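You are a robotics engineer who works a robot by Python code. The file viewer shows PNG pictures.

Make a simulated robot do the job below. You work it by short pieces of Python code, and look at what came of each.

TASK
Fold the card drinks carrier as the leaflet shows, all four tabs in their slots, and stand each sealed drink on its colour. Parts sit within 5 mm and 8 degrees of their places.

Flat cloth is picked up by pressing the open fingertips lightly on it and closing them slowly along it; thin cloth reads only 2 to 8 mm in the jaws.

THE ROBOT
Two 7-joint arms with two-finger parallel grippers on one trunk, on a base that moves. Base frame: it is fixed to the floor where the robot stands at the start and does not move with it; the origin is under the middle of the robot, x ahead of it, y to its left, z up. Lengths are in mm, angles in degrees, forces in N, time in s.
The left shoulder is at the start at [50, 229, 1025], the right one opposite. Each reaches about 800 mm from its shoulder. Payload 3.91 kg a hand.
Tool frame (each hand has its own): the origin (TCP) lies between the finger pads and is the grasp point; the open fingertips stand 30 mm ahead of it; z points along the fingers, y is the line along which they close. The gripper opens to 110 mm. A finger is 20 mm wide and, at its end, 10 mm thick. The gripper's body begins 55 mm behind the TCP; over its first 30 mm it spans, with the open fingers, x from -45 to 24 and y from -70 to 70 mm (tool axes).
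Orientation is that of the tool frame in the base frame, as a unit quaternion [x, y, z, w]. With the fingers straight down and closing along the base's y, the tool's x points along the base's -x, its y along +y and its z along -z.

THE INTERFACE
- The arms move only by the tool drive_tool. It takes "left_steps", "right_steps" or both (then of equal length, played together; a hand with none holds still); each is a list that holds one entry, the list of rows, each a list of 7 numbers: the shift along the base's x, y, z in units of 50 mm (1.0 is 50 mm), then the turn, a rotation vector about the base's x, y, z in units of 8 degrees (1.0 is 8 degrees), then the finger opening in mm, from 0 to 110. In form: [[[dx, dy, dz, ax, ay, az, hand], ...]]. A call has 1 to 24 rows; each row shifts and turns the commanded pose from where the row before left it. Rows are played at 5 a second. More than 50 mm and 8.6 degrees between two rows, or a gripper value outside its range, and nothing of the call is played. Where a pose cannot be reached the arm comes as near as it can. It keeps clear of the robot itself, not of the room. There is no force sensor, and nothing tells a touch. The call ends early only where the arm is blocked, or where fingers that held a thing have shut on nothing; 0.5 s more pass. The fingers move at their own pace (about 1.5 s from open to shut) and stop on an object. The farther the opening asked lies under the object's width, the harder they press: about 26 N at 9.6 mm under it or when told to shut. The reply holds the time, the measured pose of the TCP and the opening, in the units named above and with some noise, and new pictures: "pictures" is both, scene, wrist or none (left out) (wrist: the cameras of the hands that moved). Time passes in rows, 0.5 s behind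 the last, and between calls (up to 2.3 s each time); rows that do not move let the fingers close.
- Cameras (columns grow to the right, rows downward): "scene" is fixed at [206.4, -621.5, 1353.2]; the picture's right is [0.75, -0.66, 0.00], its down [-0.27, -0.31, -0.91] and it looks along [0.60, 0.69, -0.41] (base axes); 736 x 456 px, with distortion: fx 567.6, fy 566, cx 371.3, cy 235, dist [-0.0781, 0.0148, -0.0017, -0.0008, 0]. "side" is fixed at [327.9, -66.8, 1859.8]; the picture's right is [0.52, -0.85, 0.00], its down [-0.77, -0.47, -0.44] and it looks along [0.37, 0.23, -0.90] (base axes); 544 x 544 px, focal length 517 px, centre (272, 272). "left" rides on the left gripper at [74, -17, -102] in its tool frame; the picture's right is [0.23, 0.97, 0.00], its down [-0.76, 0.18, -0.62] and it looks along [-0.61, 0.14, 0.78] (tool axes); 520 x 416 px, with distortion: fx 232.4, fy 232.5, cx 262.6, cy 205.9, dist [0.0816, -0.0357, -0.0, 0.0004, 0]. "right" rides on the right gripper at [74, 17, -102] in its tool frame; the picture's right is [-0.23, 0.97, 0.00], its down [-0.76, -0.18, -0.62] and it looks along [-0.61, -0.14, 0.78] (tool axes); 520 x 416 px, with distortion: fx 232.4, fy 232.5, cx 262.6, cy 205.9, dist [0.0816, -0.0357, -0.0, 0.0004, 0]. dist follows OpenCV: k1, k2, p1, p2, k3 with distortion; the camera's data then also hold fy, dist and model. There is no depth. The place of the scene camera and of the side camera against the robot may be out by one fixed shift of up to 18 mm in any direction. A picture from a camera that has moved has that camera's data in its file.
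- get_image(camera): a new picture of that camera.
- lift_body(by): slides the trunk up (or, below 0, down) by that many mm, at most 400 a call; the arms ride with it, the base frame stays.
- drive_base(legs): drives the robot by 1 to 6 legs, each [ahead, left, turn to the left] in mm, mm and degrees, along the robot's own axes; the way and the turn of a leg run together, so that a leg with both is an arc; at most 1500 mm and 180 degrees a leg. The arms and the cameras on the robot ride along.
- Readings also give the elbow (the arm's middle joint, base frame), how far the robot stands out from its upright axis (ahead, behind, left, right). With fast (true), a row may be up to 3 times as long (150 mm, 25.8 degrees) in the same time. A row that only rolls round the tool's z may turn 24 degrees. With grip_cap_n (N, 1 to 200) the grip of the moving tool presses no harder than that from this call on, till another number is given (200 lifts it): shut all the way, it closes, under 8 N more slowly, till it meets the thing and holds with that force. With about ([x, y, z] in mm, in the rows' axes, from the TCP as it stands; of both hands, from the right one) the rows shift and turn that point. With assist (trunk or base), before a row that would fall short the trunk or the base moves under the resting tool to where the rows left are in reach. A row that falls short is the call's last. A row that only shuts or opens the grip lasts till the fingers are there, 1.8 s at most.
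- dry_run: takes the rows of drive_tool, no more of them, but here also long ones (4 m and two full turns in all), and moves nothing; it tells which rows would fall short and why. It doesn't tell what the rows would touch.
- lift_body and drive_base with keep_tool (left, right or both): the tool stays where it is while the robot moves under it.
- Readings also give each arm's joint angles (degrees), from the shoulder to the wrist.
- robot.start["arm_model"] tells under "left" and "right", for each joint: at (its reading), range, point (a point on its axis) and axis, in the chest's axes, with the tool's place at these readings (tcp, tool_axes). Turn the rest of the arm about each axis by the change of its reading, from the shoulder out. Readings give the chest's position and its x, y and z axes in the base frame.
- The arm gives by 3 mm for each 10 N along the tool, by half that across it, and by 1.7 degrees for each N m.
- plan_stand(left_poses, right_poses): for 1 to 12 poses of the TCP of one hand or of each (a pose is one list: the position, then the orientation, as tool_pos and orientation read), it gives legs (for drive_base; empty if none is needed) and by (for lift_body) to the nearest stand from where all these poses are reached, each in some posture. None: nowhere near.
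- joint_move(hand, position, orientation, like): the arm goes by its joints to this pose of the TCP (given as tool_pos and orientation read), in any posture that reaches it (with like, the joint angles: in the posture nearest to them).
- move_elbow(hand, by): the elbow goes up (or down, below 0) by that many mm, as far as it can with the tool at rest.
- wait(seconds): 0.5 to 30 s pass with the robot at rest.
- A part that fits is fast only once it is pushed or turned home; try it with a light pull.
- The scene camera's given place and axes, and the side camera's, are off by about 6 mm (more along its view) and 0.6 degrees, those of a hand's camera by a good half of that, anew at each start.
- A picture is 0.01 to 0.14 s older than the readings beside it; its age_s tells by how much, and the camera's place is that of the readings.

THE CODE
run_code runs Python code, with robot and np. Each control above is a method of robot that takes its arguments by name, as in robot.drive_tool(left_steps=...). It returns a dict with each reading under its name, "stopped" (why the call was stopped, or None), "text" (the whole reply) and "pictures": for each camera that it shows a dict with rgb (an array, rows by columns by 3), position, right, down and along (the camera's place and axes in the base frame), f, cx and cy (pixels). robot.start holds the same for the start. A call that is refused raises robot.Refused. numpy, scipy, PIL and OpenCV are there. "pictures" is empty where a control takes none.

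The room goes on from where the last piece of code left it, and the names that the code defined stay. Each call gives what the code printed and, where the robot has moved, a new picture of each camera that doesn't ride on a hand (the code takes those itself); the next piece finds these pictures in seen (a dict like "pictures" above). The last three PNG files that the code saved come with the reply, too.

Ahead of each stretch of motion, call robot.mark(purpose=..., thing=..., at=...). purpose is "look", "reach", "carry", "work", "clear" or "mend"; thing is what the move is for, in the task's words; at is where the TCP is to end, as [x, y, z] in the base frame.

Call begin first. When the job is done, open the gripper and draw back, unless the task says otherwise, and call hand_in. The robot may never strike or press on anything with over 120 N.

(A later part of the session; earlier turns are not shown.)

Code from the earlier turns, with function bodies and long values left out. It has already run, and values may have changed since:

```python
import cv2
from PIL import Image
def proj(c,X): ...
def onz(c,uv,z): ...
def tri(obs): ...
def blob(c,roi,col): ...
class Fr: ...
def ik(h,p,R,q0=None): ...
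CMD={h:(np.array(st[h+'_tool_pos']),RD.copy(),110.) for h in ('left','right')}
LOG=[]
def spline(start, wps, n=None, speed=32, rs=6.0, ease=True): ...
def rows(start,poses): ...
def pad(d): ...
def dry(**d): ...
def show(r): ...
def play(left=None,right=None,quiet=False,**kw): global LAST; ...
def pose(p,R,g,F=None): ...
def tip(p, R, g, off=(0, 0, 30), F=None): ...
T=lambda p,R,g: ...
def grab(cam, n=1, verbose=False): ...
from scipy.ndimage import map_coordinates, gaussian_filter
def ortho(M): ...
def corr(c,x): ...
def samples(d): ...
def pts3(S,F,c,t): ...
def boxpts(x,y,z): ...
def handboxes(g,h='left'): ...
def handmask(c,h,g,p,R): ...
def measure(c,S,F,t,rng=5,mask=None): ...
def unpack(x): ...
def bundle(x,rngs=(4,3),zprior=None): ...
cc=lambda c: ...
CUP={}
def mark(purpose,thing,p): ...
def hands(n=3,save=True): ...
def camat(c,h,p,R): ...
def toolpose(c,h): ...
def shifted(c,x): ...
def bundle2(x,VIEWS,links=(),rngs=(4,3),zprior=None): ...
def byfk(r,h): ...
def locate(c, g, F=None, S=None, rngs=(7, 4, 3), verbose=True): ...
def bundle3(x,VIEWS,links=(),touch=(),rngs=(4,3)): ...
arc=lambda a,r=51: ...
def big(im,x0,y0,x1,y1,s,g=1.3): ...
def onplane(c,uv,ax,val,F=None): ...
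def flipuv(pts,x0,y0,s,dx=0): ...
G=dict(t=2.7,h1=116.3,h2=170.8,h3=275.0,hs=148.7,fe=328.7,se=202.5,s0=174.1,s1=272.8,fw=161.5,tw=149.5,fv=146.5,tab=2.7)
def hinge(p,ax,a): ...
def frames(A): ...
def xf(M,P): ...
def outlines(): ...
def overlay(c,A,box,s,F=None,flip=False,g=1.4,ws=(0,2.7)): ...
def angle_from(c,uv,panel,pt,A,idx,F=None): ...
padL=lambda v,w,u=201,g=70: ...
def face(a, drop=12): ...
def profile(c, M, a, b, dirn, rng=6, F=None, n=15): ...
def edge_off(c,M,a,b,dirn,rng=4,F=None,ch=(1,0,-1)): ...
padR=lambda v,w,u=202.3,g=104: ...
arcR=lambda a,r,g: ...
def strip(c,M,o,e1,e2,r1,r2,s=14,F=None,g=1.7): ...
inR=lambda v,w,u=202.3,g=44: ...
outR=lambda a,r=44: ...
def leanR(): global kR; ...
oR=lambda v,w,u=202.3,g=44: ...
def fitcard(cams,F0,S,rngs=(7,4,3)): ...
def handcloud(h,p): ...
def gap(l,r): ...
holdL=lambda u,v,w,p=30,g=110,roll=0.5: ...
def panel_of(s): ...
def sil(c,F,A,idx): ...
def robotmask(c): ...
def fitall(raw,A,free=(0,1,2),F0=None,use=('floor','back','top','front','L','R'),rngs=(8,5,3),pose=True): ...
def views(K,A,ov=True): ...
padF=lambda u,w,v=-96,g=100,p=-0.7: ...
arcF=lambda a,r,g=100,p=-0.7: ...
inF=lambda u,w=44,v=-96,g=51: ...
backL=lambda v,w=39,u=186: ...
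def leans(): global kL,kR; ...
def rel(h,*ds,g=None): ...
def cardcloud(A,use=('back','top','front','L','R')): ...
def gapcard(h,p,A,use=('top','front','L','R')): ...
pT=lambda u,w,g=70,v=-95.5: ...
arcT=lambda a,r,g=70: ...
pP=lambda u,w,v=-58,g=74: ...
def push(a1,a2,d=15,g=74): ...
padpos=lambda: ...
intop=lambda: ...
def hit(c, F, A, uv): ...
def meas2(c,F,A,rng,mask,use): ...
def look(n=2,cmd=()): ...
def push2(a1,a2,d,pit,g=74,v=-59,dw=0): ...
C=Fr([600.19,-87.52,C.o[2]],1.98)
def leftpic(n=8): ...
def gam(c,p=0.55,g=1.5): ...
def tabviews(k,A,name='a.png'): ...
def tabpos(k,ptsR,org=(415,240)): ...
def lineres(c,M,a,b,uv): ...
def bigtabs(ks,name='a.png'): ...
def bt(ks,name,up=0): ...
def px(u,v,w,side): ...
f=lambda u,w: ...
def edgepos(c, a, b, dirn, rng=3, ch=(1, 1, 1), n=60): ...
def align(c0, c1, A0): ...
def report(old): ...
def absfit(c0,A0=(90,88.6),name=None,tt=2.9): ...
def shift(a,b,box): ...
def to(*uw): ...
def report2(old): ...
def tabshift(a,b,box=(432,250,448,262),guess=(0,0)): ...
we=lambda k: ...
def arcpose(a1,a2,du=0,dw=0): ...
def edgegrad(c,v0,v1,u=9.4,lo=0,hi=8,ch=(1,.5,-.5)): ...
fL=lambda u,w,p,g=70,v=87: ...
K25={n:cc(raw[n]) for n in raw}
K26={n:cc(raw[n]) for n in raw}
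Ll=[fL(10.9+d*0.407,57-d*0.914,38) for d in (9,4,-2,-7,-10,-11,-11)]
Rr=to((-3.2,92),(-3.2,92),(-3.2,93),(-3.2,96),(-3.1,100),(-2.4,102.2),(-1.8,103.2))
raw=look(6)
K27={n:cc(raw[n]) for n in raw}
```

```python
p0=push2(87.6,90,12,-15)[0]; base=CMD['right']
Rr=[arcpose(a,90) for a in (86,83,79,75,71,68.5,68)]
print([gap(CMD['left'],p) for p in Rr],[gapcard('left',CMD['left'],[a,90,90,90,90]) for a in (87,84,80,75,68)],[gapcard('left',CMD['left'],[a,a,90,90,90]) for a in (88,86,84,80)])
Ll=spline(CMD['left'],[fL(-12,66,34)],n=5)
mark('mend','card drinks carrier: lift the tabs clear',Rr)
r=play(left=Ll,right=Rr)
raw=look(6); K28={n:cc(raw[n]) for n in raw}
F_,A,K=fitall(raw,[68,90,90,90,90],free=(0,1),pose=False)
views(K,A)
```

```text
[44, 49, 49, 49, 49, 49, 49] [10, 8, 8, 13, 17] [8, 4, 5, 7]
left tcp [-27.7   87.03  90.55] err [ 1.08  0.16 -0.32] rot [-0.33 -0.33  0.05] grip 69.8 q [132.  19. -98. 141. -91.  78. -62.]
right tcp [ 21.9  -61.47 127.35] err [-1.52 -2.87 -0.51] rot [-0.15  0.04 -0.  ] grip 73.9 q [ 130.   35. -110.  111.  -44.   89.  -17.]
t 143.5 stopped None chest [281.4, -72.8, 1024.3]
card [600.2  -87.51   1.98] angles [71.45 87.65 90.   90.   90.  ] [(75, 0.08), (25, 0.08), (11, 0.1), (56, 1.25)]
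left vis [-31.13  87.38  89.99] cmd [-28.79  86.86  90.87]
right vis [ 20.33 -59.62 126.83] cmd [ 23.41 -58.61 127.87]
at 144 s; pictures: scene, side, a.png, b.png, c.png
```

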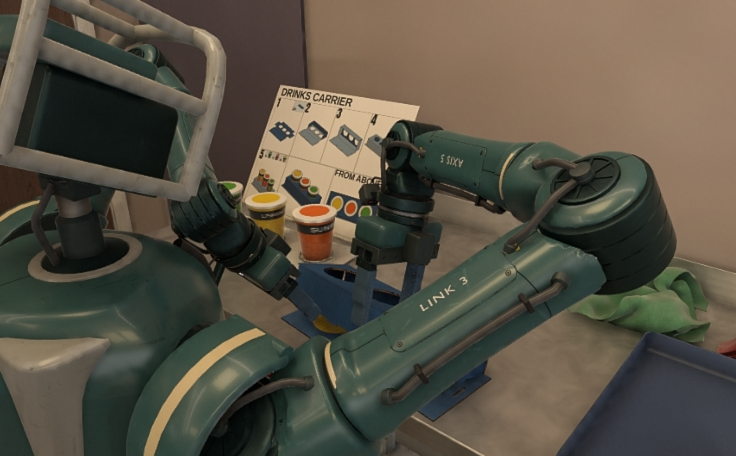

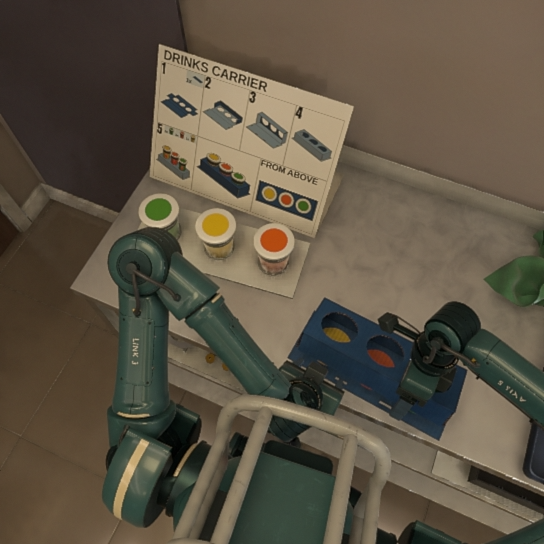

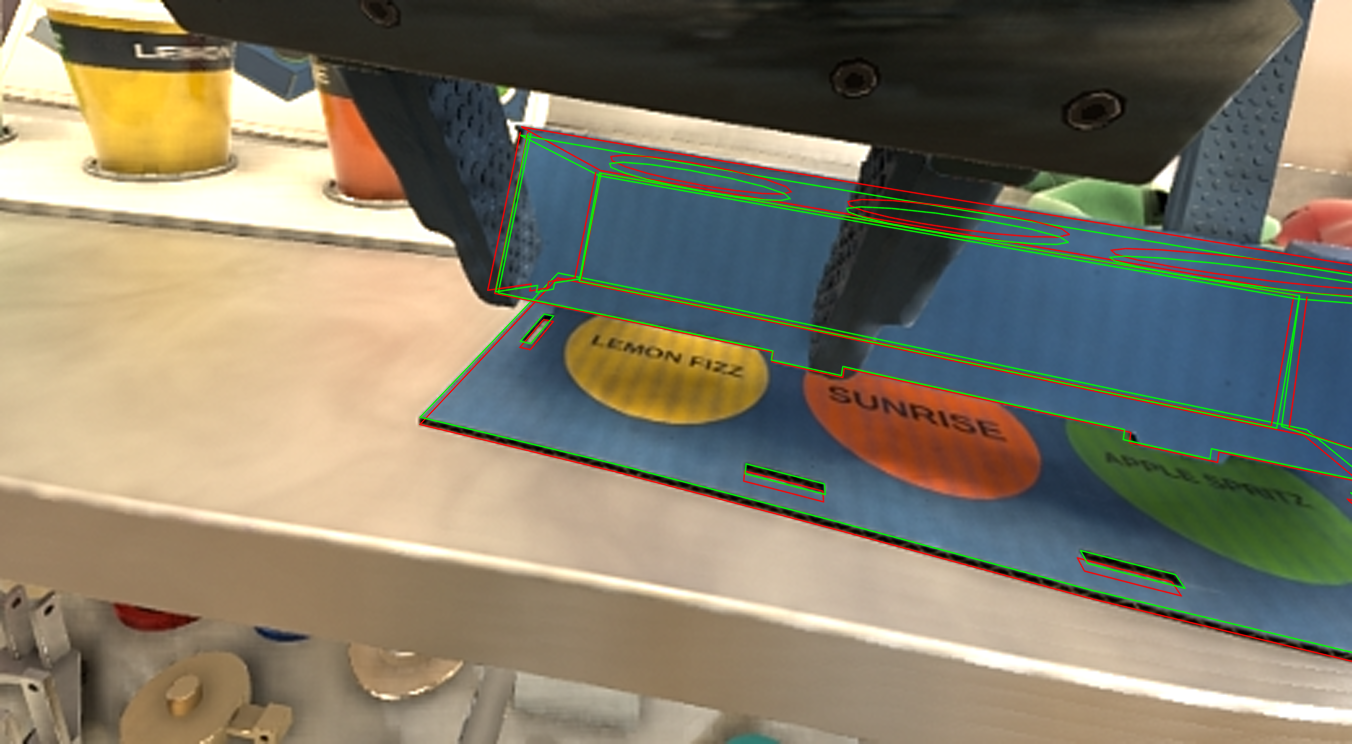

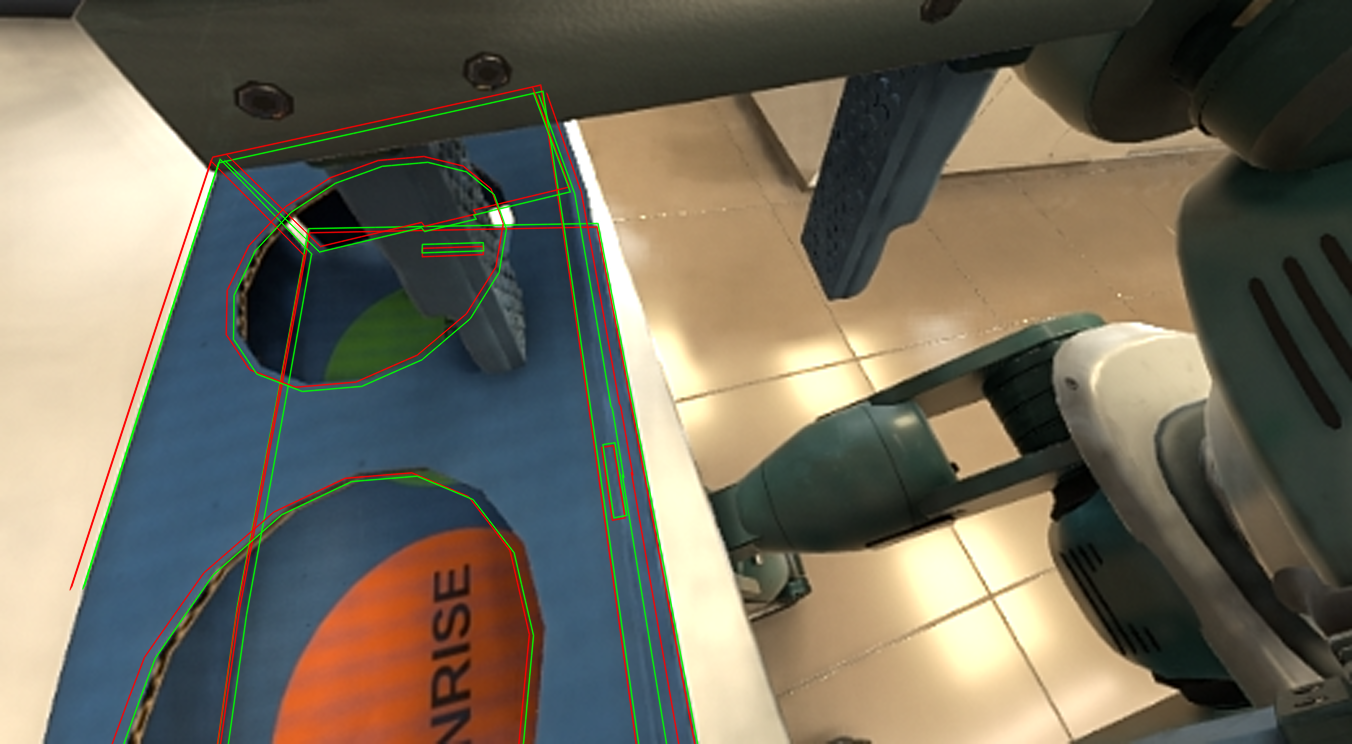

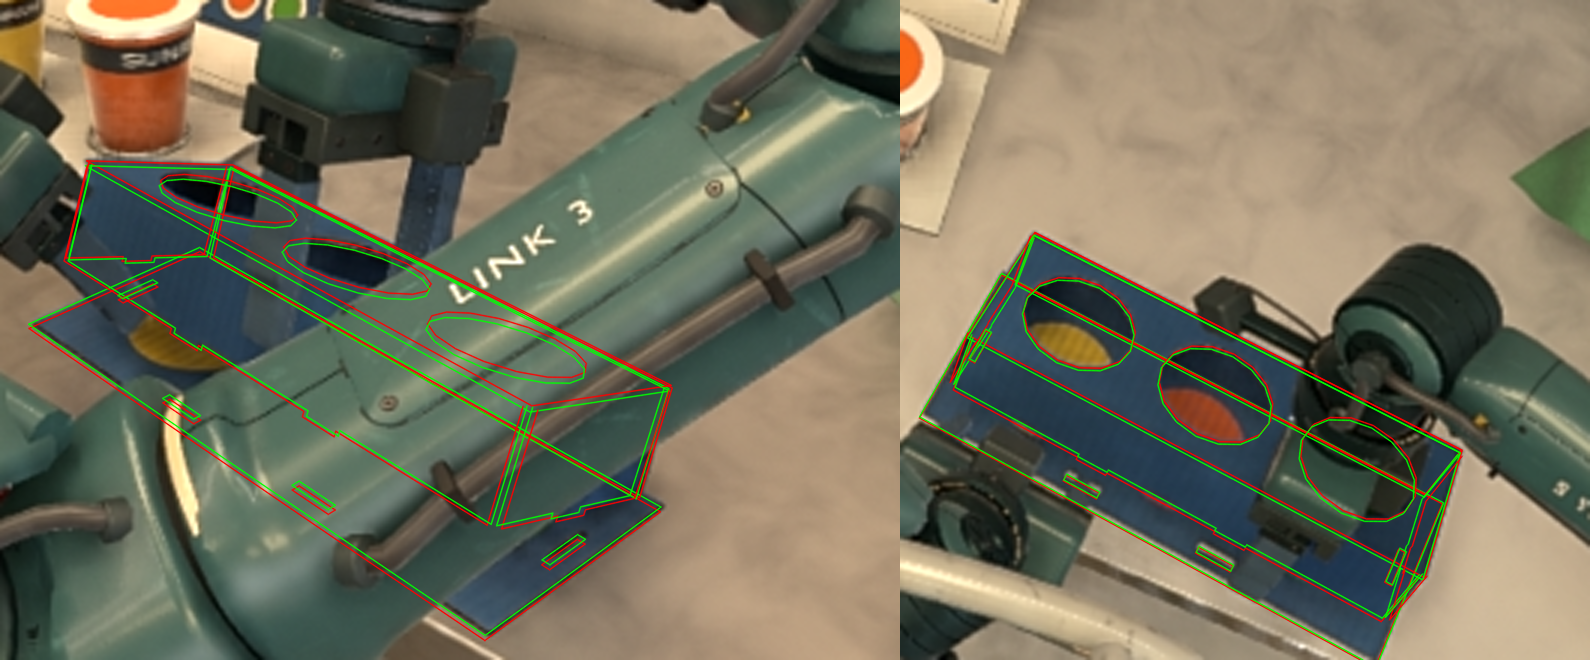

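```python
import inspect
print(G)
raw=look(4); K={n:cc(raw[n]) for n in raw}
Image.fromarray(big(K['scene']['rgb'],0,0,736,456,2,1.2)).save('a.png')
Image.fromarray(big(K['side']['rgb'],100,60,544,480,3,1.2)).save('b.png')
Image.fromarray(np.hstack([big(K['left']['rgb'][::-1,::-1],0,0,520,416,1.7),big(K['right']['rgb'][::-1,::-1],0,0,520,416,1.7)])).save('c.png')
```

```text
{'t': 2.7, 'h1': 116.5, 'h2': 171.0, 'h3': 275.8, 'hs': 149.5, 'fe': 328.7, 'se': 202.5, 's0': 174.1, 's1': 272.8, 'fw': 161.5, 'tw': 149.5, 'fv': 146.5, 'tab': 2.7}
at 144 s; pictures: a.png, b.png, c.png
```

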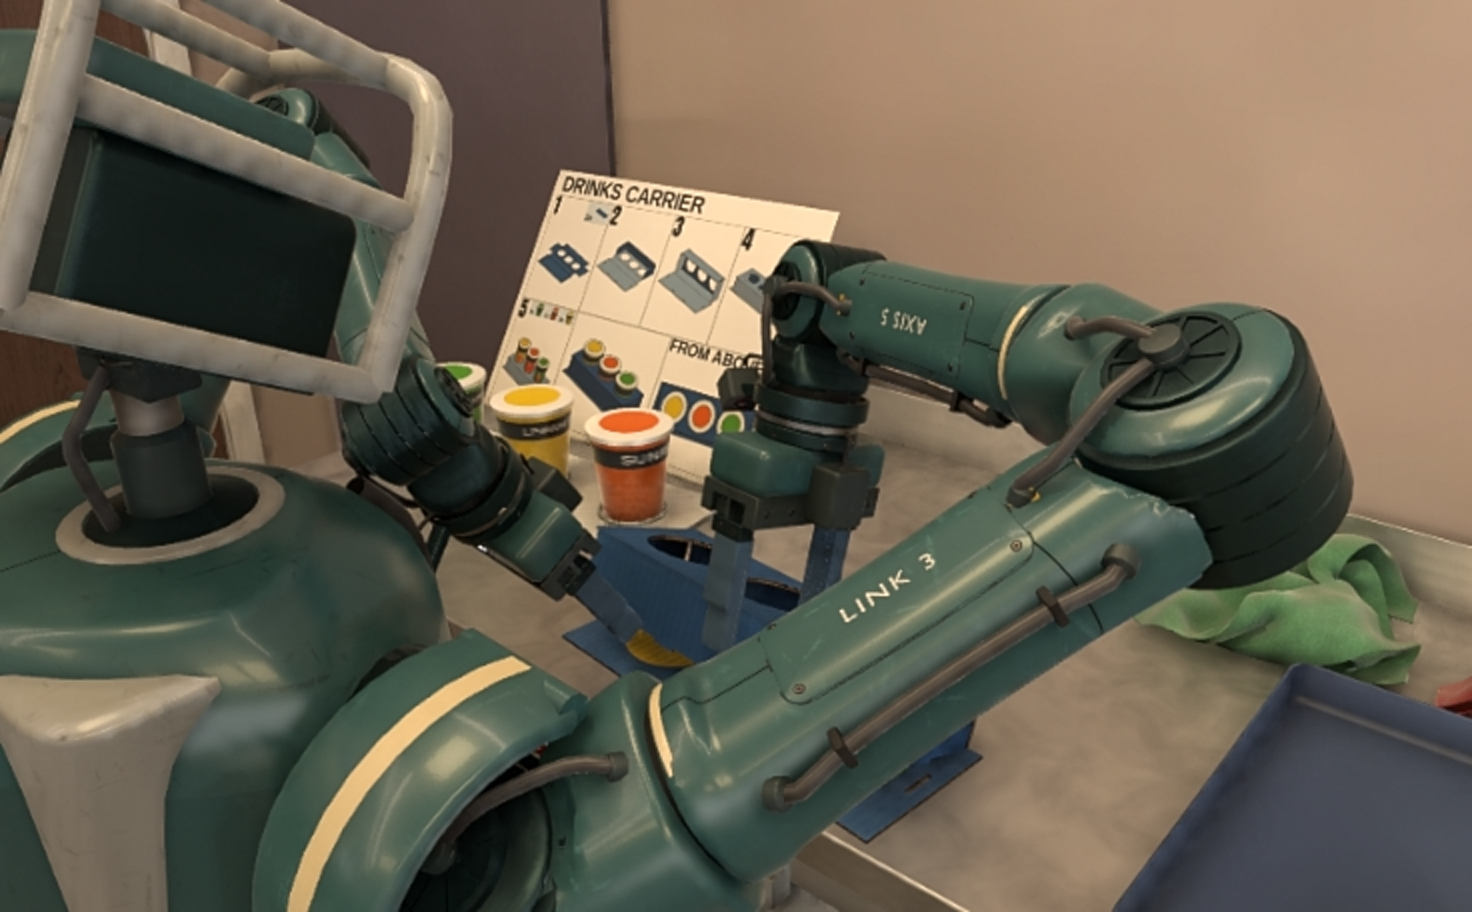

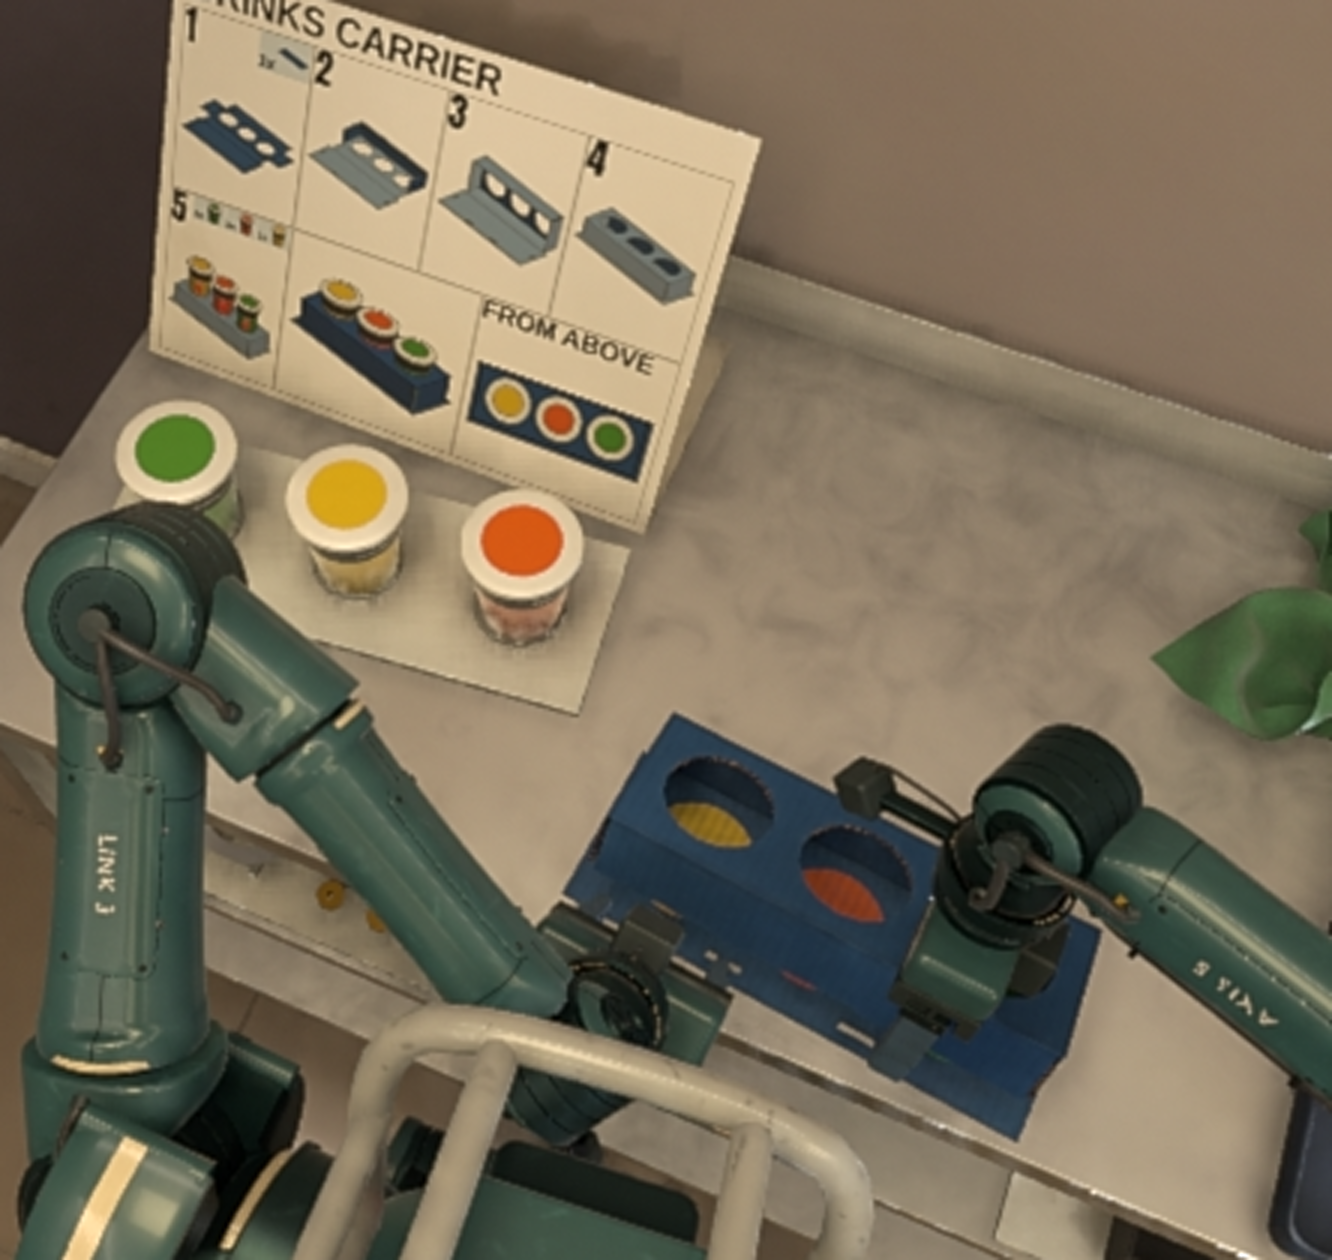

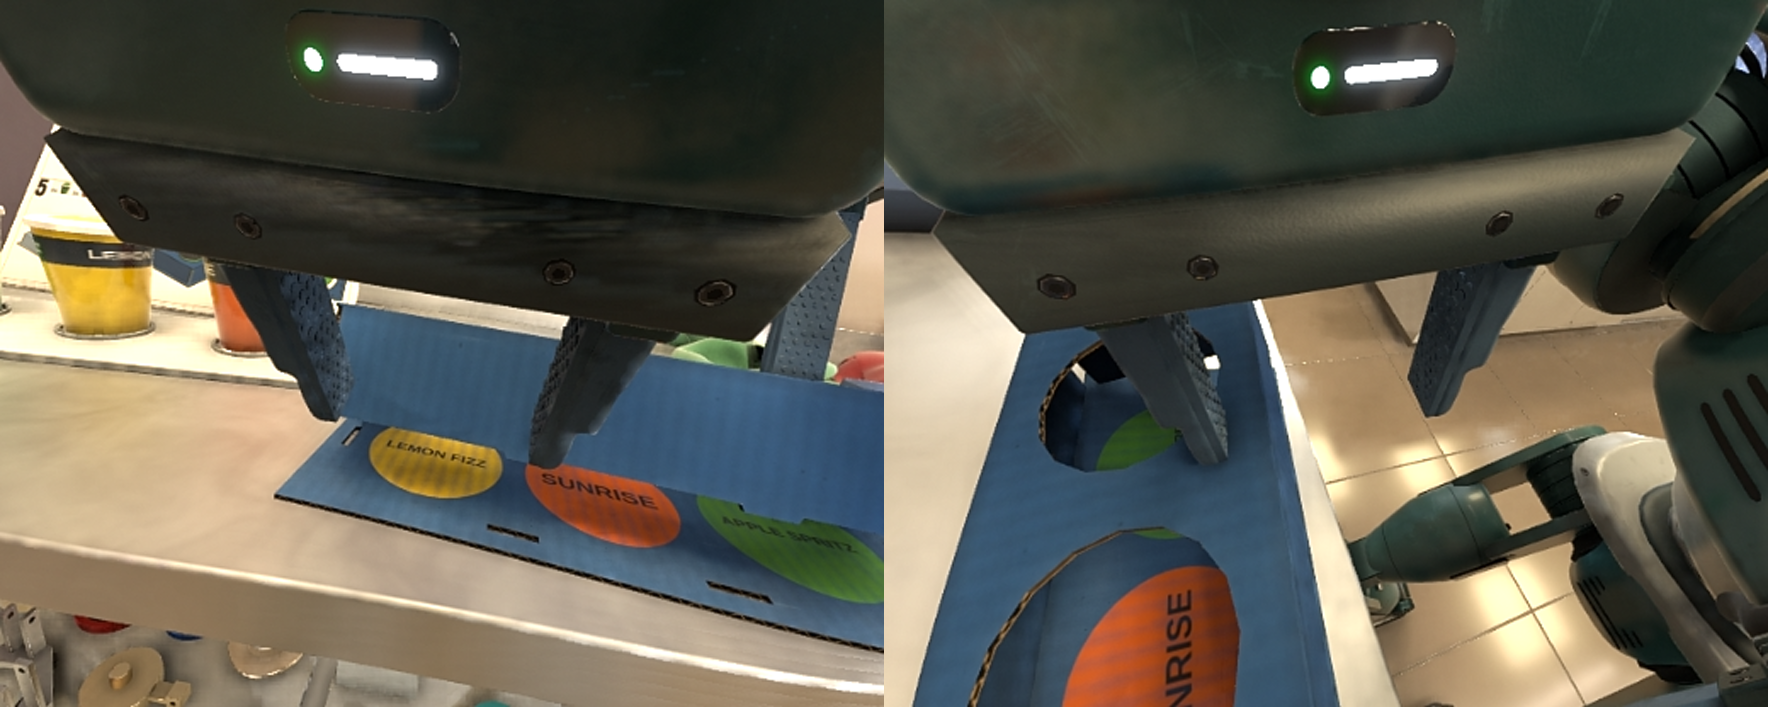

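```python
import linecache
print(grab.__code__.co_filename, report2.__code__.co_filename, push2.__code__.co_filename)
ks=[k for k in linecache.cache if k.startswith(grab.__code__.co_filename[:4])]
print(len(ks), ks[:3], ks[-3:])
print(len(LOG))
for i,(c,r) in enumerate(LOG):
    s=''
    for h in ('left','right'):
        p,R,g=c[h]; Rl=C.R.T@R
        s+=f" {h[0]} {np.round(C.l(p)).astype(int)} z{np.round(Rl[:,2],2)} g{g:.0f}"
    print(i,r.get('time') or r.get('time_s'),s)
```

```text
code10 code94 code65
127 ['code0', 'code1', 'code2'] ['code124', 'code125', 'code126']
78
0 None  l [203 158  61] z[ 0.  0. -1.] g104 r [213 -87  61] z[ 0.  0. -1.] g80
1 None  l [202 160  29] z[ 0.   -0.04 -1.  ] g104 r [214 -86  25] z[ 0.  0. -1.] g80
2 None  l [208  95  85] z[ 0.   -0.04 -1.  ] g104 r [214 -86  25] z[ 0.  0. -1.] g80
3 None  l [203 149  30] z[ 0.   -0.01 -1.  ] g104 r [214 -86  25] z[ 0.  0. -1.] g80
4 None  l [204 144  52] z[ 0.   -0.01 -1.  ] g104 r [214 -86  25] z[ 0.  0. -1.] g80
5 None  l [206 124  72] z[ 0.   -0.01 -1.  ] g104 r [214 -86  25] z[ 0.  0. -1.] g80
6 None  l [209  95  82] z[ 0.   -0.01 -1.  ] g104 r [214 -86  25] z[ 0.  0. -1.] g80
7 None  l [207 109  92] z[ 0.   -0.01 -1.  ] g104 r [214 -86  25] z[ 0.  0. -1.] g80
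8 None  l [210  89  59] z[ 0.  0. -1.] g70 r [214 -86  25] z[ 0.  0. -1.] g80
9 None  l [205 127  71] z[ 0.  0. -1.] g70 r [214 -86  25] z[ 0.  0. -1.] g80
10 None  l [204 145  65] z[ 0.  0. -1.] g70 r [214 -86  25] z[ 0.  0. -1.] g80
11 None  l [211  81  46] z[ 0.  0. -1.] g70 r [214 -86  25] z[ 0.  0. -1.] g80
12 None  l [211  78  36] z[ 0.  0. -1.] g70 r [214 -86  25] z[ 0.  0. -1.] g80
13 None  l [204 136  68] z[ 0.  0. -1.] g70 r [214 -86  25] z[ 0.  0. -1.] g80
14 None  l [211  78  34] z[ 0.  0. -1.] g70 r [214 -86  25] z[ 0.  0. -1.] g80
15 None  l [204 109  96] z[ 0.  0. -1.] g70 r [214 -86  25] z[ 0.  0. -1.] g80
16 None  l [196  86  26] z[ 0.42  0.05 -0.91] g70 r [ 236 -150   30] z[-0.    0.01 -1.  ] g104
17 None  l [196  86  26] z[ 0.42  0.05 -0.91] g70 r [ 235 -131   58] z[-0.    0.01 -1.  ] g104
18 None  l [196  86  26] z[ 0.42  0.05 -0.91] g70 r [228 -65  37] z[-0.    0.01 -1.  ] g70
19 None  l [196  86  26] z[ 0.42  0.05 -0.91] g70 r [ 234 -121   74] z[-0.    0.01 -1.  ] g70
20 None  l [196  86  26] z[ 0.42  0.05 -0.91] g70 r [ 234 -120   92] z[-0.    0.01 -1.  ] g70
21 None  l [196  86  26] z[ 0.42  0.05 -0.91] g70 r [ 238 -158   75] z[ 0.  0. -1.] g44
22 None  l [196  86  26] z[ 0.42  0.05 -0.91] g70 r [ 234 -123   74] z[ 0.  0. -1.] g44
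23 None  l [196  86  26] z[ 0.42  0.05 -0.91] g70 r [ 237 -131   96] z[ 0.  0. -1.] g44
24 None  l [196  86  26] z[ 0.42  0.05 -0.91] g70 r [312 -60  30] z[-0.01 -0.   -1.  ] g100
25 None  l [196  86  26] z[ 0.42  0.05 -0.91] g70 r [292 -63  58] z[-0.01 -0.   -1.  ] g100
26 None  l [195  18  22] z[ 0.5   0.05 -0.87] g110 r [297 -86  29] z[-0.01 -0.   -1.  ] g100
27 None  l [195  18  22] z[ 0.5   0.05 -0.87] g110 r [288 -87  58] z[-0.01 -0.   -1.  ] g100
28 None  l [195  18  22] z[ 0.5   0.05 -0.87] g110 r [271 -89  69] z[-0.01 -0.   -1.  ] g100
29 None  l [195  18  22] z[ 0.5   0.05 -0.87] g110 r [242 -91  79] z[-0.01 -0.   -1.  ] g75
30 None  l [195  18  22] z[ 0.5   0.05 -0.87] g110 r [219 -94  36] z[-0.01 -0.   -1.  ] g51
31 None  l [195  18  22] z[ 0.5   0.05 -0.87] g110 r [273 -92  74] z[ 0.  0. -1.] g51
32 None  l [186  79  70] z[ 0.5   0.02 -0.87] g110 r [310 -91  74] z[ 0.  0. -1.] g51
33 None  l [186  85  73] z[ 0.5   0.02 -0.87] g110 r [313 -91  74] z[ 0.  0. -1.] g51
34 None  l [128  -2  20] z[ 0.73  0.03 -0.68] g110 r [265 -91  43] z[-0.02 -0.   -1.  ] g70
35 None  l [128  -2  20] z[ 0.73  0.03 -0.68] g110 r [245 -92  66] z[-0.02 -0.   -1.  ] g70
36 None  l [128  -2  16] z[ 0.73  0.04 -0.68] g110 r [204 -93 116] z[-0.02 -0.   -1.  ] g70
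37 None  l [128  -2  16] z[ 0.73  0.04 -0.68] g110 r [146 -95 133] z[-0.02 -0.   -1.  ] g70
38 None  l [128  -2  16] z[ 0.73  0.04 -0.68] g110 r [233 -94 110] z[-0.02 -0.   -1.  ] g70
39 None  l [31 40 21] z[ 0.62  0.02 -0.79] g110 r [230 -56  87] z[-0.03 -0.   -1.  ] g74
40 None  l [31 40 21] z[ 0.62  0.02 -0.79] g110 r [103 -58 140] z[-0.03 -0.   -1.  ] g74
41 None  l [31 40 21] z[ 0.62  0.02 -0.79] g110 r [ 49 -59 133] z[-0.03 -0.   -1.  ] g74
42 None  l [-24  53  40] z[ 0.44  0.01 -0.9 ] g110 r [ 49 -59 133] z[-0.03 -0.   -1.  ] g74
43 None  l [-9 69 24] z[ 0.18  0.01 -0.98] g110 r [ 49 -59 133] z[-0.03 -0.   -1.  ] g74
44 None  l [-9 69 24] z[ 0.18  0.01 -0.98] g110 r [  5 -59 108] z[-0.26 -0.   -0.97] g74
45 None  l [-9 69 24] z[ 0.18  0.01 -0.98] g110 r [  4 -59 114] z[-0.26 -0.   -0.97] g74
46 None  l [-9 69 24] z[ 0.18  0.01 -0.98] g110 r [ -3 -59 105] z[-0.26 -0.   -0.97] g74
47 None  l [-9 69 24] z[ 0.18  0.01 -0.98] g110 r [ -6 -59  99] z[-0.26 -0.   -0.97] g74
48 None  l [-9 69 24] z[ 0.18  0.01 -0.98] g110 r [ -6 -59  93] z[-0.26 -0.   -0.97] g74
49 None  l [-9 69 24] z[ 0.18  0.01 -0.98] g110 r [ -5 -59 103] z[-0.26 -0.   -0.97] g74
50 None  l [-9 69 24] z[ 0.18  0.01 -0.98] g110 r [ -4 -59 102] z[-0.26 -0.   -0.97] g74
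51 None  l [-9 69 24] z[ 0.18  0.01 -0.98] g110 r [ -4 -59  97] z[-0.26 -0.   -0.97] g74
52 None  l [-9 69 24] z[ 0.18  0.01 -0.98] g110 r [ -2 -59 103] z[-0.26 -0.   -0.97] g74
53 None  l [-9 69 24] z[ 0.18  0.01 -0.98] g110 r [ -1 -59 100] z[-0.26 -0.   -0.97] g74
54 None  l [-9 69 24] z[ 0.18  0.01 -0.98] g110 r [ -1 -59  95] z[-0.26 -0.   -0.97] g74
55 None  l [-9 69 24] z[ 0.18  0.01 -0.98] g110 r [  2 -59 106] z[-0.26 -0.   -0.97] g74
56 None  l [-9 69 24] z[ 0.18  0.01 -0.98] g110 r [  1 -59 107] z[-0.26 -0.   -0.97] g74
57 None  l [-9 69 24] z[ 0.18  0.01 -0.98] g110 r [ -2 -59 102] z[-0.26 -0.   -0.97] g74
58 None  l [-9 69 24] z[ 0.18  0.01 -0.98] g110 r [ -4 -59  95] z[-0.26 -0.   -0.97] g74
59 None  l [-9 69 24] z[ 0.18  0.01 -0.98] g110 r [ -3 -59 102] z[-0.26 -0.   -0.97] g74
60 None  l [-9 69 24] z[ 0.18  0.01 -0.98] g110 r [ -2 -59 103] z[-0.26 -0.   -0.97] g74
61 None  l [-9 69 24] z[ 0.18  0.01 -0.98] g110 r [ -3 -59  84] z[-0.26 -0.   -0.97] g74
62 None  l [-9 69 24] z[ 0.18  0.01 -0.98] g110 r [ -2 -59 103] z[-0.26 -0.   -0.97] g74
63 None  l [-9 69 24] z[ 0.18  0.01 -0.98] g110 r [  2 -59 107] z[-0.26 -0.   -0.97] g74
64 None  l [-9 69 24] z[ 0.18  0.01 -0.98] g110 r [  2 -59 105] z[-0.26 -0.   -0.97] g74
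65 None  l [-9 69 24] z[ 0.18  0.01 -0.98] g110 r [ -1 -59 101] z[-0.26 -0.   -0.97] g74
66 None  l [-9 69 24] z[ 0.18  0.01 -0.98] g110 r [ -4 -59  85] z[-0.26 -0.   -0.97] g74
67 None  l [-9 69 24] z[ 0.18  0.01 -0.98] g110 r [ -1 -59 103] z[-0.26 -0.   -0.97] g74
68 None  l [-9 69 24] z[ 0.18  0.01 -0.98] g110 r [ -4 -59  74] z[-0.26 -0.   -0.97] g74
69 None  l [-9 69 24] z[ 0.18  0.01 -0.98] g110 r [ -2 -59 103] z[-0.26 -0.   -0.97] g74
70 None  l [-9 69 24] z[ 0.18  0.01 -0.98] g110 r [  2 -59 107] z[-0.26 -0.   -0.97] g74
71 None  l [-9 69 24] z[ 0.18  0.01 -0.98] g110 r [ -1 -59 102] z[-0.26 -0.   -0.97] g74
72 None  l [-10  69  37] z[ 0.18  0.01 -0.98] g110 r [ -3 -59  88] z[-0.26 -0.   -0.97] g74
73 None  l [-10  69  37] z[ 0.18  0.01 -0.98] g110 r [ -2 -59 104] z[-0.26 -0.   -0.97] g74
74 None  l [-11  87  88] z[ 0.62  0.   -0.79] g70 r [ -3 -59  92] z[-0.26 -0.   -0.97] g74
75 None  l [-3 87 70] z[ 0.62  0.   -0.79] g70 r [ -3 -59  92] z[-0.26 -0.   -0.97] g74
76 None  l [-12  87  91] z[ 0.62  0.   -0.79] g70 r [ -2 -59 103] z[-0.26 -0.   -0.97] g74
77 None  l [-29  87  91] z[ 0.56  0.   -0.83] g70 r [ 23 -59 128] z[-0.26 -0.   -0.97] g74
at 144 s; pictures: none, as the robot has not moved
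```

```python
b0={n:grab(n,10) for n in ('left','right')}
r=robot.wait(seconds=3); print(r['text'])
b1={n:grab(n,10) for n in ('left','right')}
def sh(a,b,box):
    x0,y0,x1,y1=box; A=cv2.cvtColor(a['rgb'][::-1,::-1].astype(np.float32),cv2.COLOR_RGB2GRAY); B=cv2.cvtColor(b['rgb'][::-1,::-1].astype(np.float32),cv2.COLOR_RGB2GRAY)
    W=np.array([[1,0,x0],[0,1,y0]],np.float32)
    try:
        c,W=cv2.findTransformECC(A[y0:y1,x0:x1],B,W,cv2.MOTION_TRANSLATION,(3,100,1e-6),None,3); return np.round(W[:,2]-[x0,y0],2)
    except Exception as e: return None
for nm,box in (('front tab',(425,285,480,315)),('floor slot',(405,335,470,365)),('floor corner',(150,270,200,310)),('cup',(10,120,100,205))): print('left',nm,sh(b0['left'],b1['left'],box))
for nm,box in (('hole',(85,205,130,280)),('finger',(175,240,210,280)),('text',(150,345,210,410)),('tiles',(240,230,300,300))): print('right',nm,sh(b0['right'],b1['right'],box))
```

```text
clock: 146.5
left_tool_pos: [569.5, -1.4, 950.4]
left_orientation: [-0.017, 0.955, 0.005, 0.295]
left_grip_width: 69.8
left_joint angles: [132.3, 18.6, -97.9, 140.6, -90.7, 78.5, -62.3]
left_elbow: [518.9, 265.9, 1226.8]
right_tool_pos: [624.2, -148.1, 987.2]
right_orientation: [0.689, 0.713, -0.095, -0.089]
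right_grip_width: 73.9
right_joint angles: [130.4, 34.9, -109.5, 111.0, -43.5, 88.6, -17.3]
right_elbow: [584.6, -431.4, 1190.9]
trunk travel left (down, up): [-245.0, 258.0]
robot x, y, heading: [276.2, -72.2, 7.0]
stands out: [432.0, 295.0, 375.0, 457.0]
chest position: [281.3, -72.8, 1024.3]
chest axes: [[0.9929, 0.1191, 0.0001], [-0.1191, 0.9929, 0.0001], [-0.0001, -0.0001, 1.0]]
left front tab [ 0.12 -0.09]
left floor slot [ 0.   -0.12]
left floor corner [-0.   -0.06]
left cup [ 0.02 -0.02]
right hole [-0.01  0.02]
right finger [-0.05  0.03]
right text [ 0.15 -0.1 ]
right tiles [ 0.15 -0.17]
at 147 s; pictures: scene, side
```

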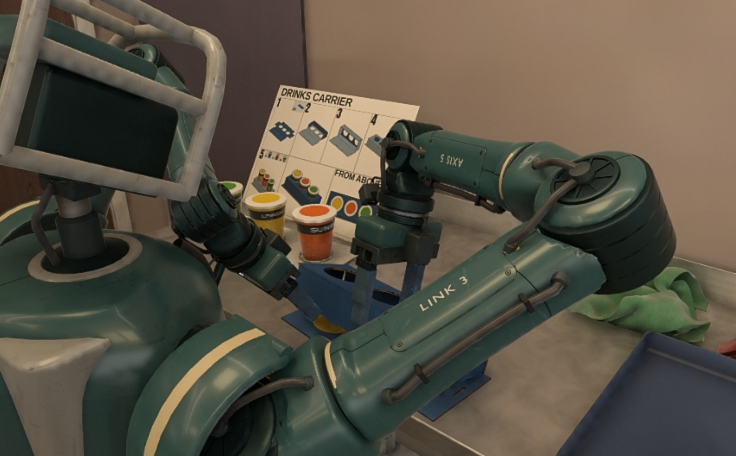

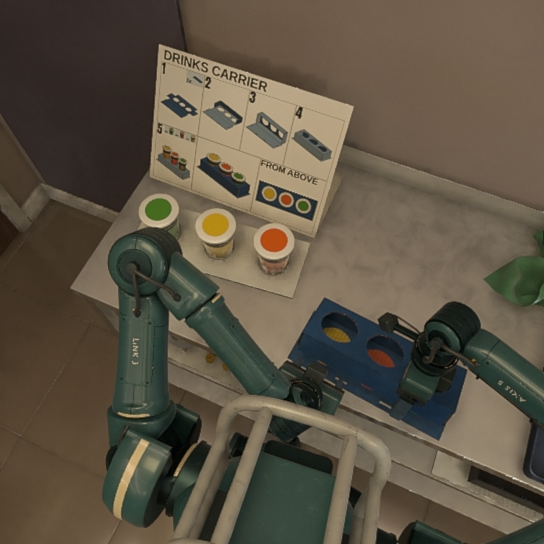

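```python
LAST=r
raw=look(12); K={n:cc(raw[n]) for n in raw}
Image.fromarray(big(K['scene']['rgb'],205,165,365,285,8,1.2)).save('a.png')
Image.fromarray(big(K['side']['rgb'],125,180,320,305,7,1.2)).save('b.png')
Image.fromarray(big(K['left']['rgb'][::-1,::-1],0,100,180,230,7,1.0)).save('c.png')
print(CUP)
for n,col in (('yellow','y'),('orange','o'),('green','g')):
    X=CUP.get(n,CUP.get(col)); obs=[]
    for c in ('scene','side'):
        uv=proj(K[c],X)[0].astype(int); ry=7 if c=='scene' else 15
        e=blob(K[c],(uv[0]-18,uv[1]-ry,uv[0]+18,uv[1]+ry+1),col); print(n,c,proj(K[c],X)[0],e); obs.append((K[c],e[0]))
    print(tri(obs),C.l(tri(obs)[0]), C.l(onz(K['side'],obs[1][1],957.3)[0]))
```

```text
{'y': array([736.4 , 330.88, 957.31]), 'o': array([767.64, 209.43, 957.18]), 'g': array([705.79, 453.11, 957.31])}
yellow scene [266.13 198.68] (array([265.61, 197.66]), (9.172171592712402, 28.131591796875))
yellow side [214.81 223.66] (array([215.01, 224.38]), (22.647520065307617, 26.445240020751953))
(array([733.7, 328. , 960.9]), [0.1, 0.1]) [147.79 410.66 100.96] [149.34 412.18  97.35]
orange scene [314.73 211.62] (array([314.02, 210.48]), (10.647360801696777, 29.515722274780273))
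orange side [273.49 239.46] (array([273.5 , 239.73]), (23.10064125061035, 26.95547866821289))
(array([765.42, 208.14, 960.49]), [0.1, 0.1]) [175.35 289.78 100.54] [177.02 290.62  97.35]
green scene [223.31 187.16] (array([227.96, 185.58]), (6.068728446960449, 11.951972007751465))
green side [157.78 207.98] (array([157.81, 208.98]), (20.12535858154297, 25.312021255493164))
(array([708.45, 448.64, 959.68]), [5.7, 5.7]) [126.72 532.1   99.73] [122.23 535.18  97.35]
at 147 s; pictures: a.png, b.png, c.png
```

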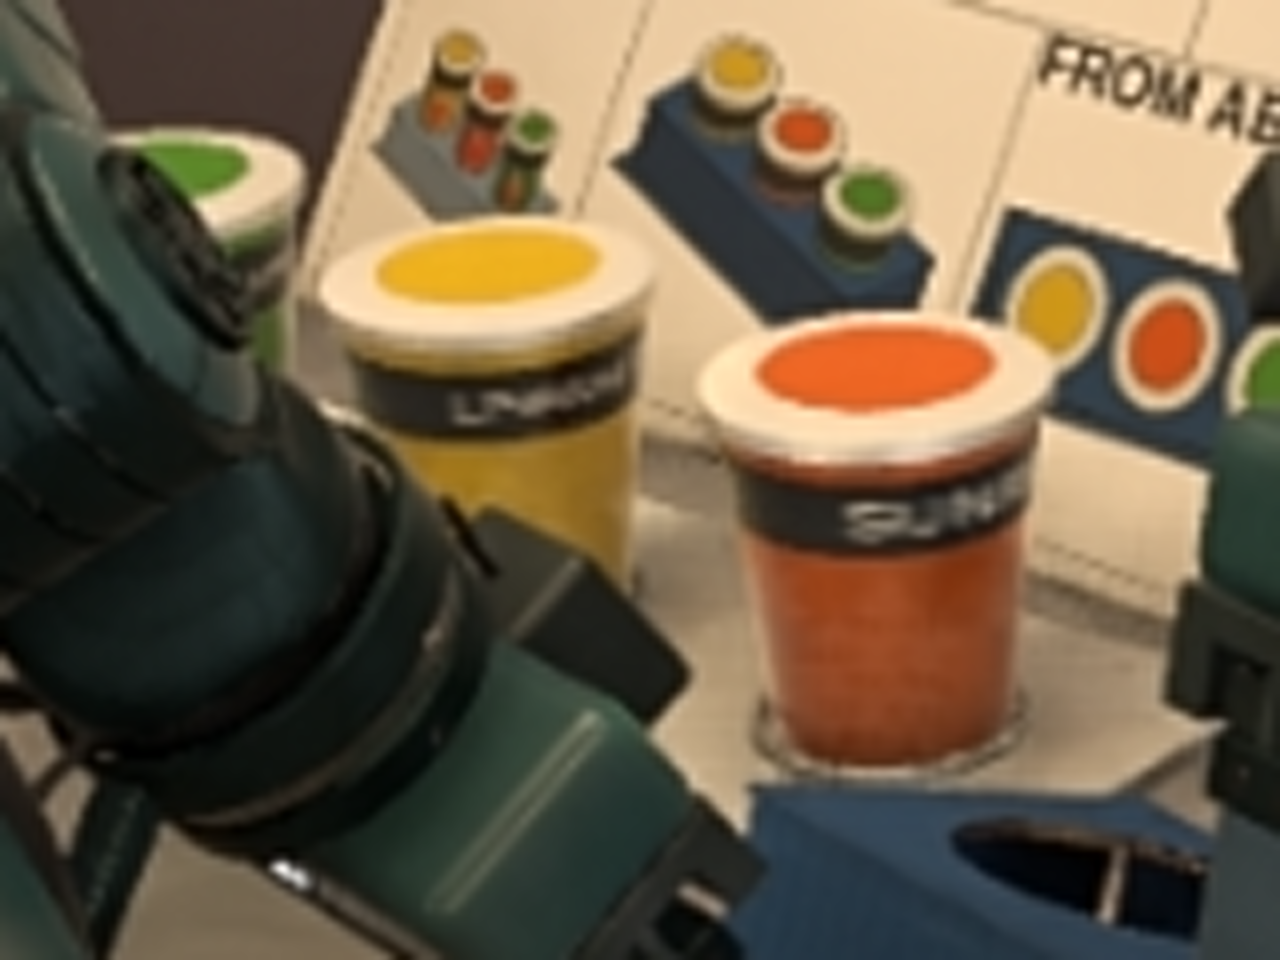

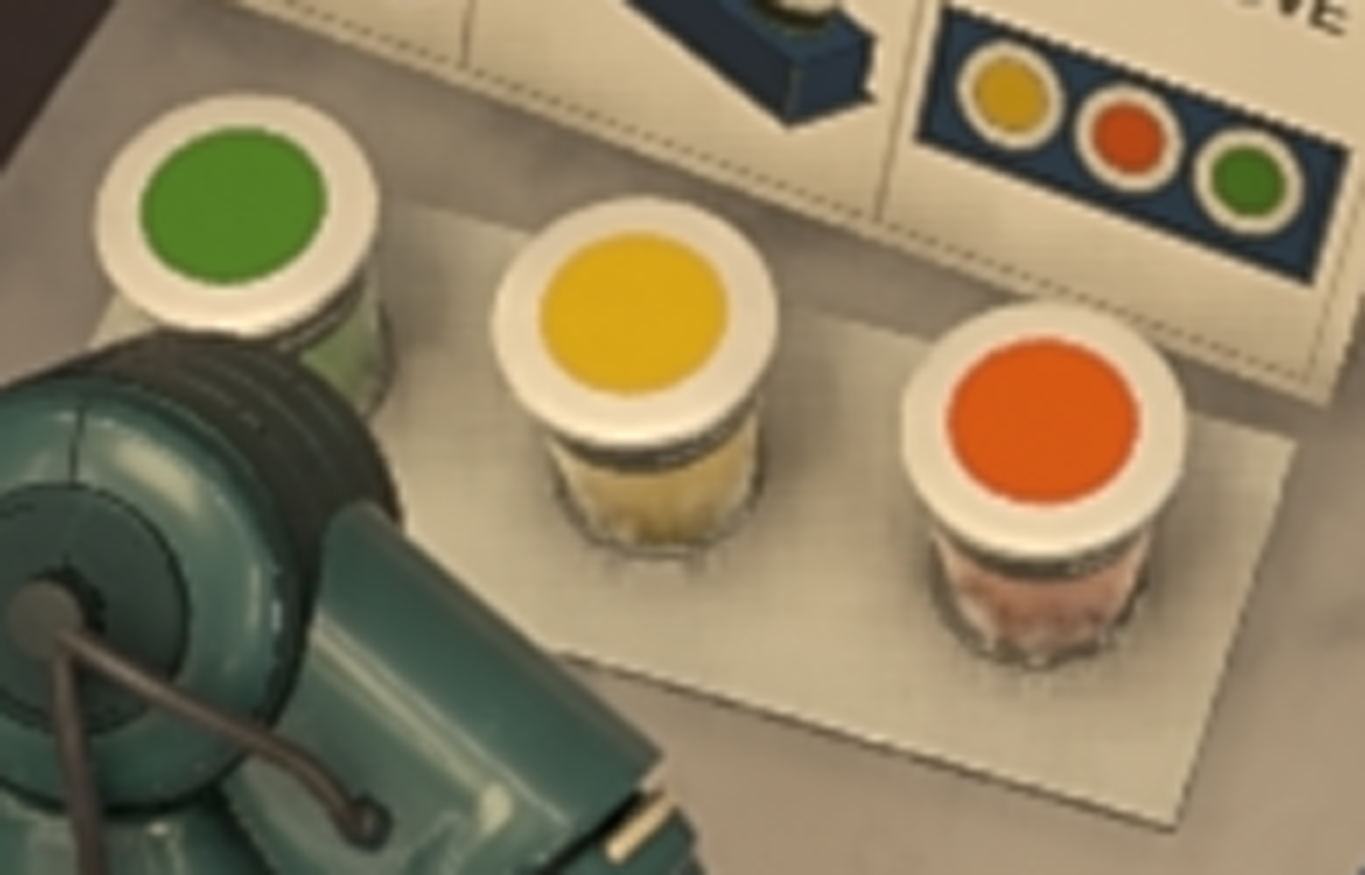

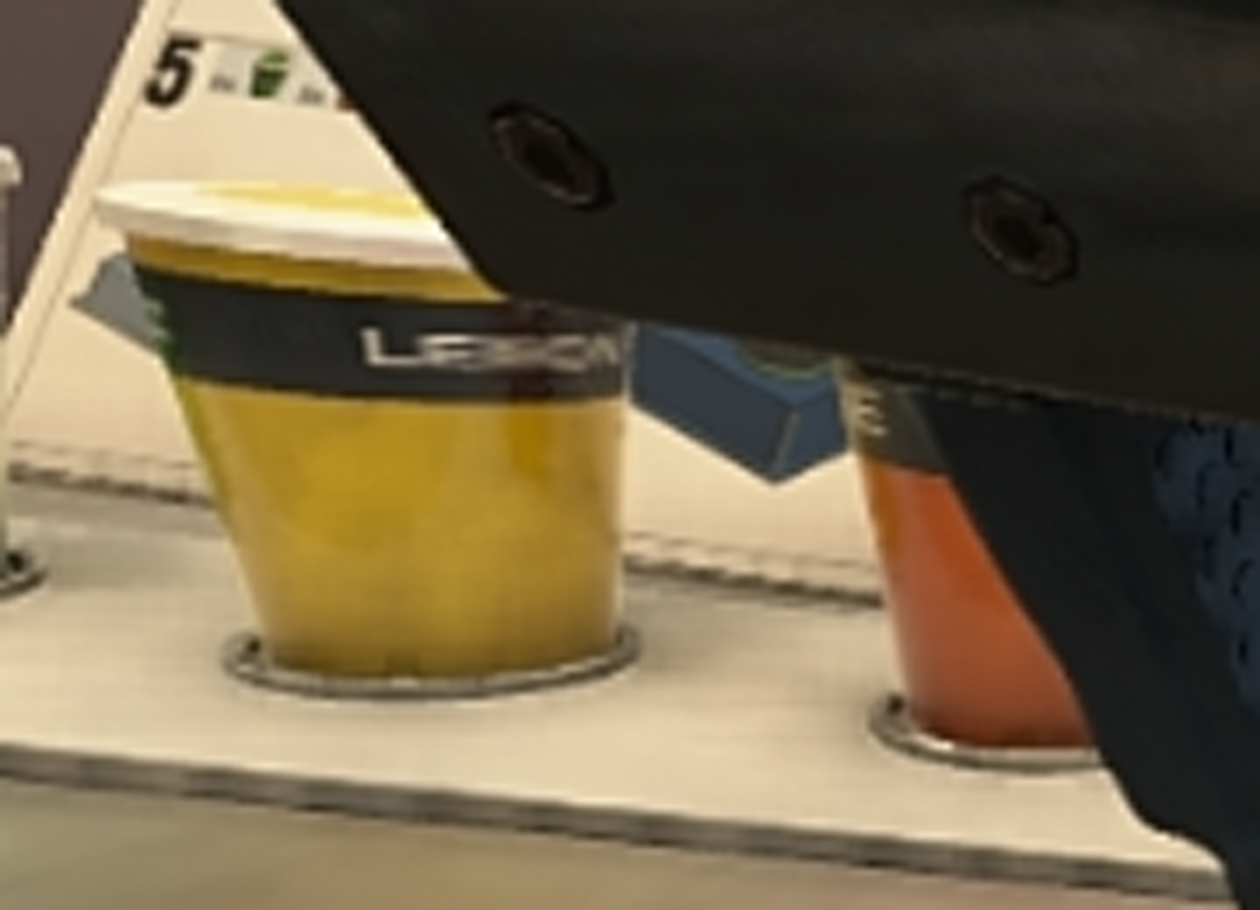

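```python
def rect_cup(c,X,s=6,half=55,w0=-10,w1=115):
    X=np.array(X,float); d=X[:2]-c['position'][:2]; d/=np.linalg.norm(d); e=np.array([d[1],-d[0],0])
    a=(np.arange(2*half*s)+.5)/s-half; w=w1-(np.arange((w1-w0)*s)+.5)/s
    P=np.array([X[0],X[1],C.o[2]])+a[None,:,None]*e+w[:,None,None]*np.array([0,0,1.])
    uv=proj(c,P.reshape(-1,3)).reshape(len(w),len(a),2).astype(np.float32)
    im=cv2.remap(c['rgb'].astype(np.float32),uv[...,0],uv[...,1],cv2.INTER_CUBIC); return im,a,w
def edges_cup(im,a,w,ws):
    for x in ws:
        i=np.argmin(abs(w-x)); p=im[i-9:i+10].mean(0); g=np.linalg.norm(np.gradient(gaussian_filter(p,(3,0)),axis=0),axis=1)
        r0=27+0.11*x; o=[]
        for sg in (-1,1):
            m=abs(a-sg*r0)<6; j=np.argmax(g*m); o.append(a[j])
        print(x,np.round(o,1),'dia',round(o[1]-o[0],1),'mid',round((o[0]+o[1])/2,1))
ims=[]
for c,X in (('left',[733.7,328,0]),('scene',[765.4,208.1,0]),('side',[765.4,208.1,0])):
    im,a,w=rect_cup(K[c],X); print(c); edges_cup(im,a,w,range(15,90,10)); im=np.clip(im*1.1,0,255).astype(np.uint8)
    for x in range(0,111,10): cv2.line(im,(320,int((115-x)*6)),(340,int((115-x)*6)),(0,0,255),1)
    ims.append(im)
Image.fromarray(np.hstack(ims)).save('a.png')
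```

```text
left
15 [-26.8  28.6] dia 55.3 mid 0.9
25 [-28.2  32.1] dia 60.3 mid 1.9
35 [-29.8  32.1] dia 61.8 mid 1.2
45 [-31.2  32.9] dia 64.2 mid 0.8
55 [-32.8  34.2] dia 67.0 mid 0.8
65 [-34.2  36.6] dia 70.8 mid 1.2
75 [-34.2  34.6] dia 68.8 mid 0.2
85 [-41.2  36.1] dia 77.3 mid -2.6
scene
15 [-32.8  26.6] dia 59.3 mid -3.1
25 [-28.9  28.6] dia 57.5 mid -0.2
35 [-29.8  29.6] dia 59.3 mid -0.1
45 [-29.9  29.8] dia 59.7 mid -0.1
55 [-31.2  31.9] dia 63.2 mid 0.3
65 [-34.1  34.2] dia 68.3 mid 0.1
75 [-34.6  35.6] dia 70.2 mid 0.5
85 [-36.2  37.2] dia 73.5 mid 0.5
side
15 [-30.4  30.8] dia 61.2 mid 0.2
25 [-31.9  32.4] dia 64.3 mid 0.3
35 [-26.2  27.1] dia 53.3 mid 0.4
45 [-32.4  33.1] dia 65.5 mid 0.3
55 [-35.8  36.8] dia 72.5 mid 0.5
65 [-38.2  39.1] dia 77.3 mid 0.4
75 [-40.1  40.8] dia 80.8 mid 0.3
85 [-40.8  40.9] dia 81.7 mid 0.1
at 147 s; pictures: a.png
```

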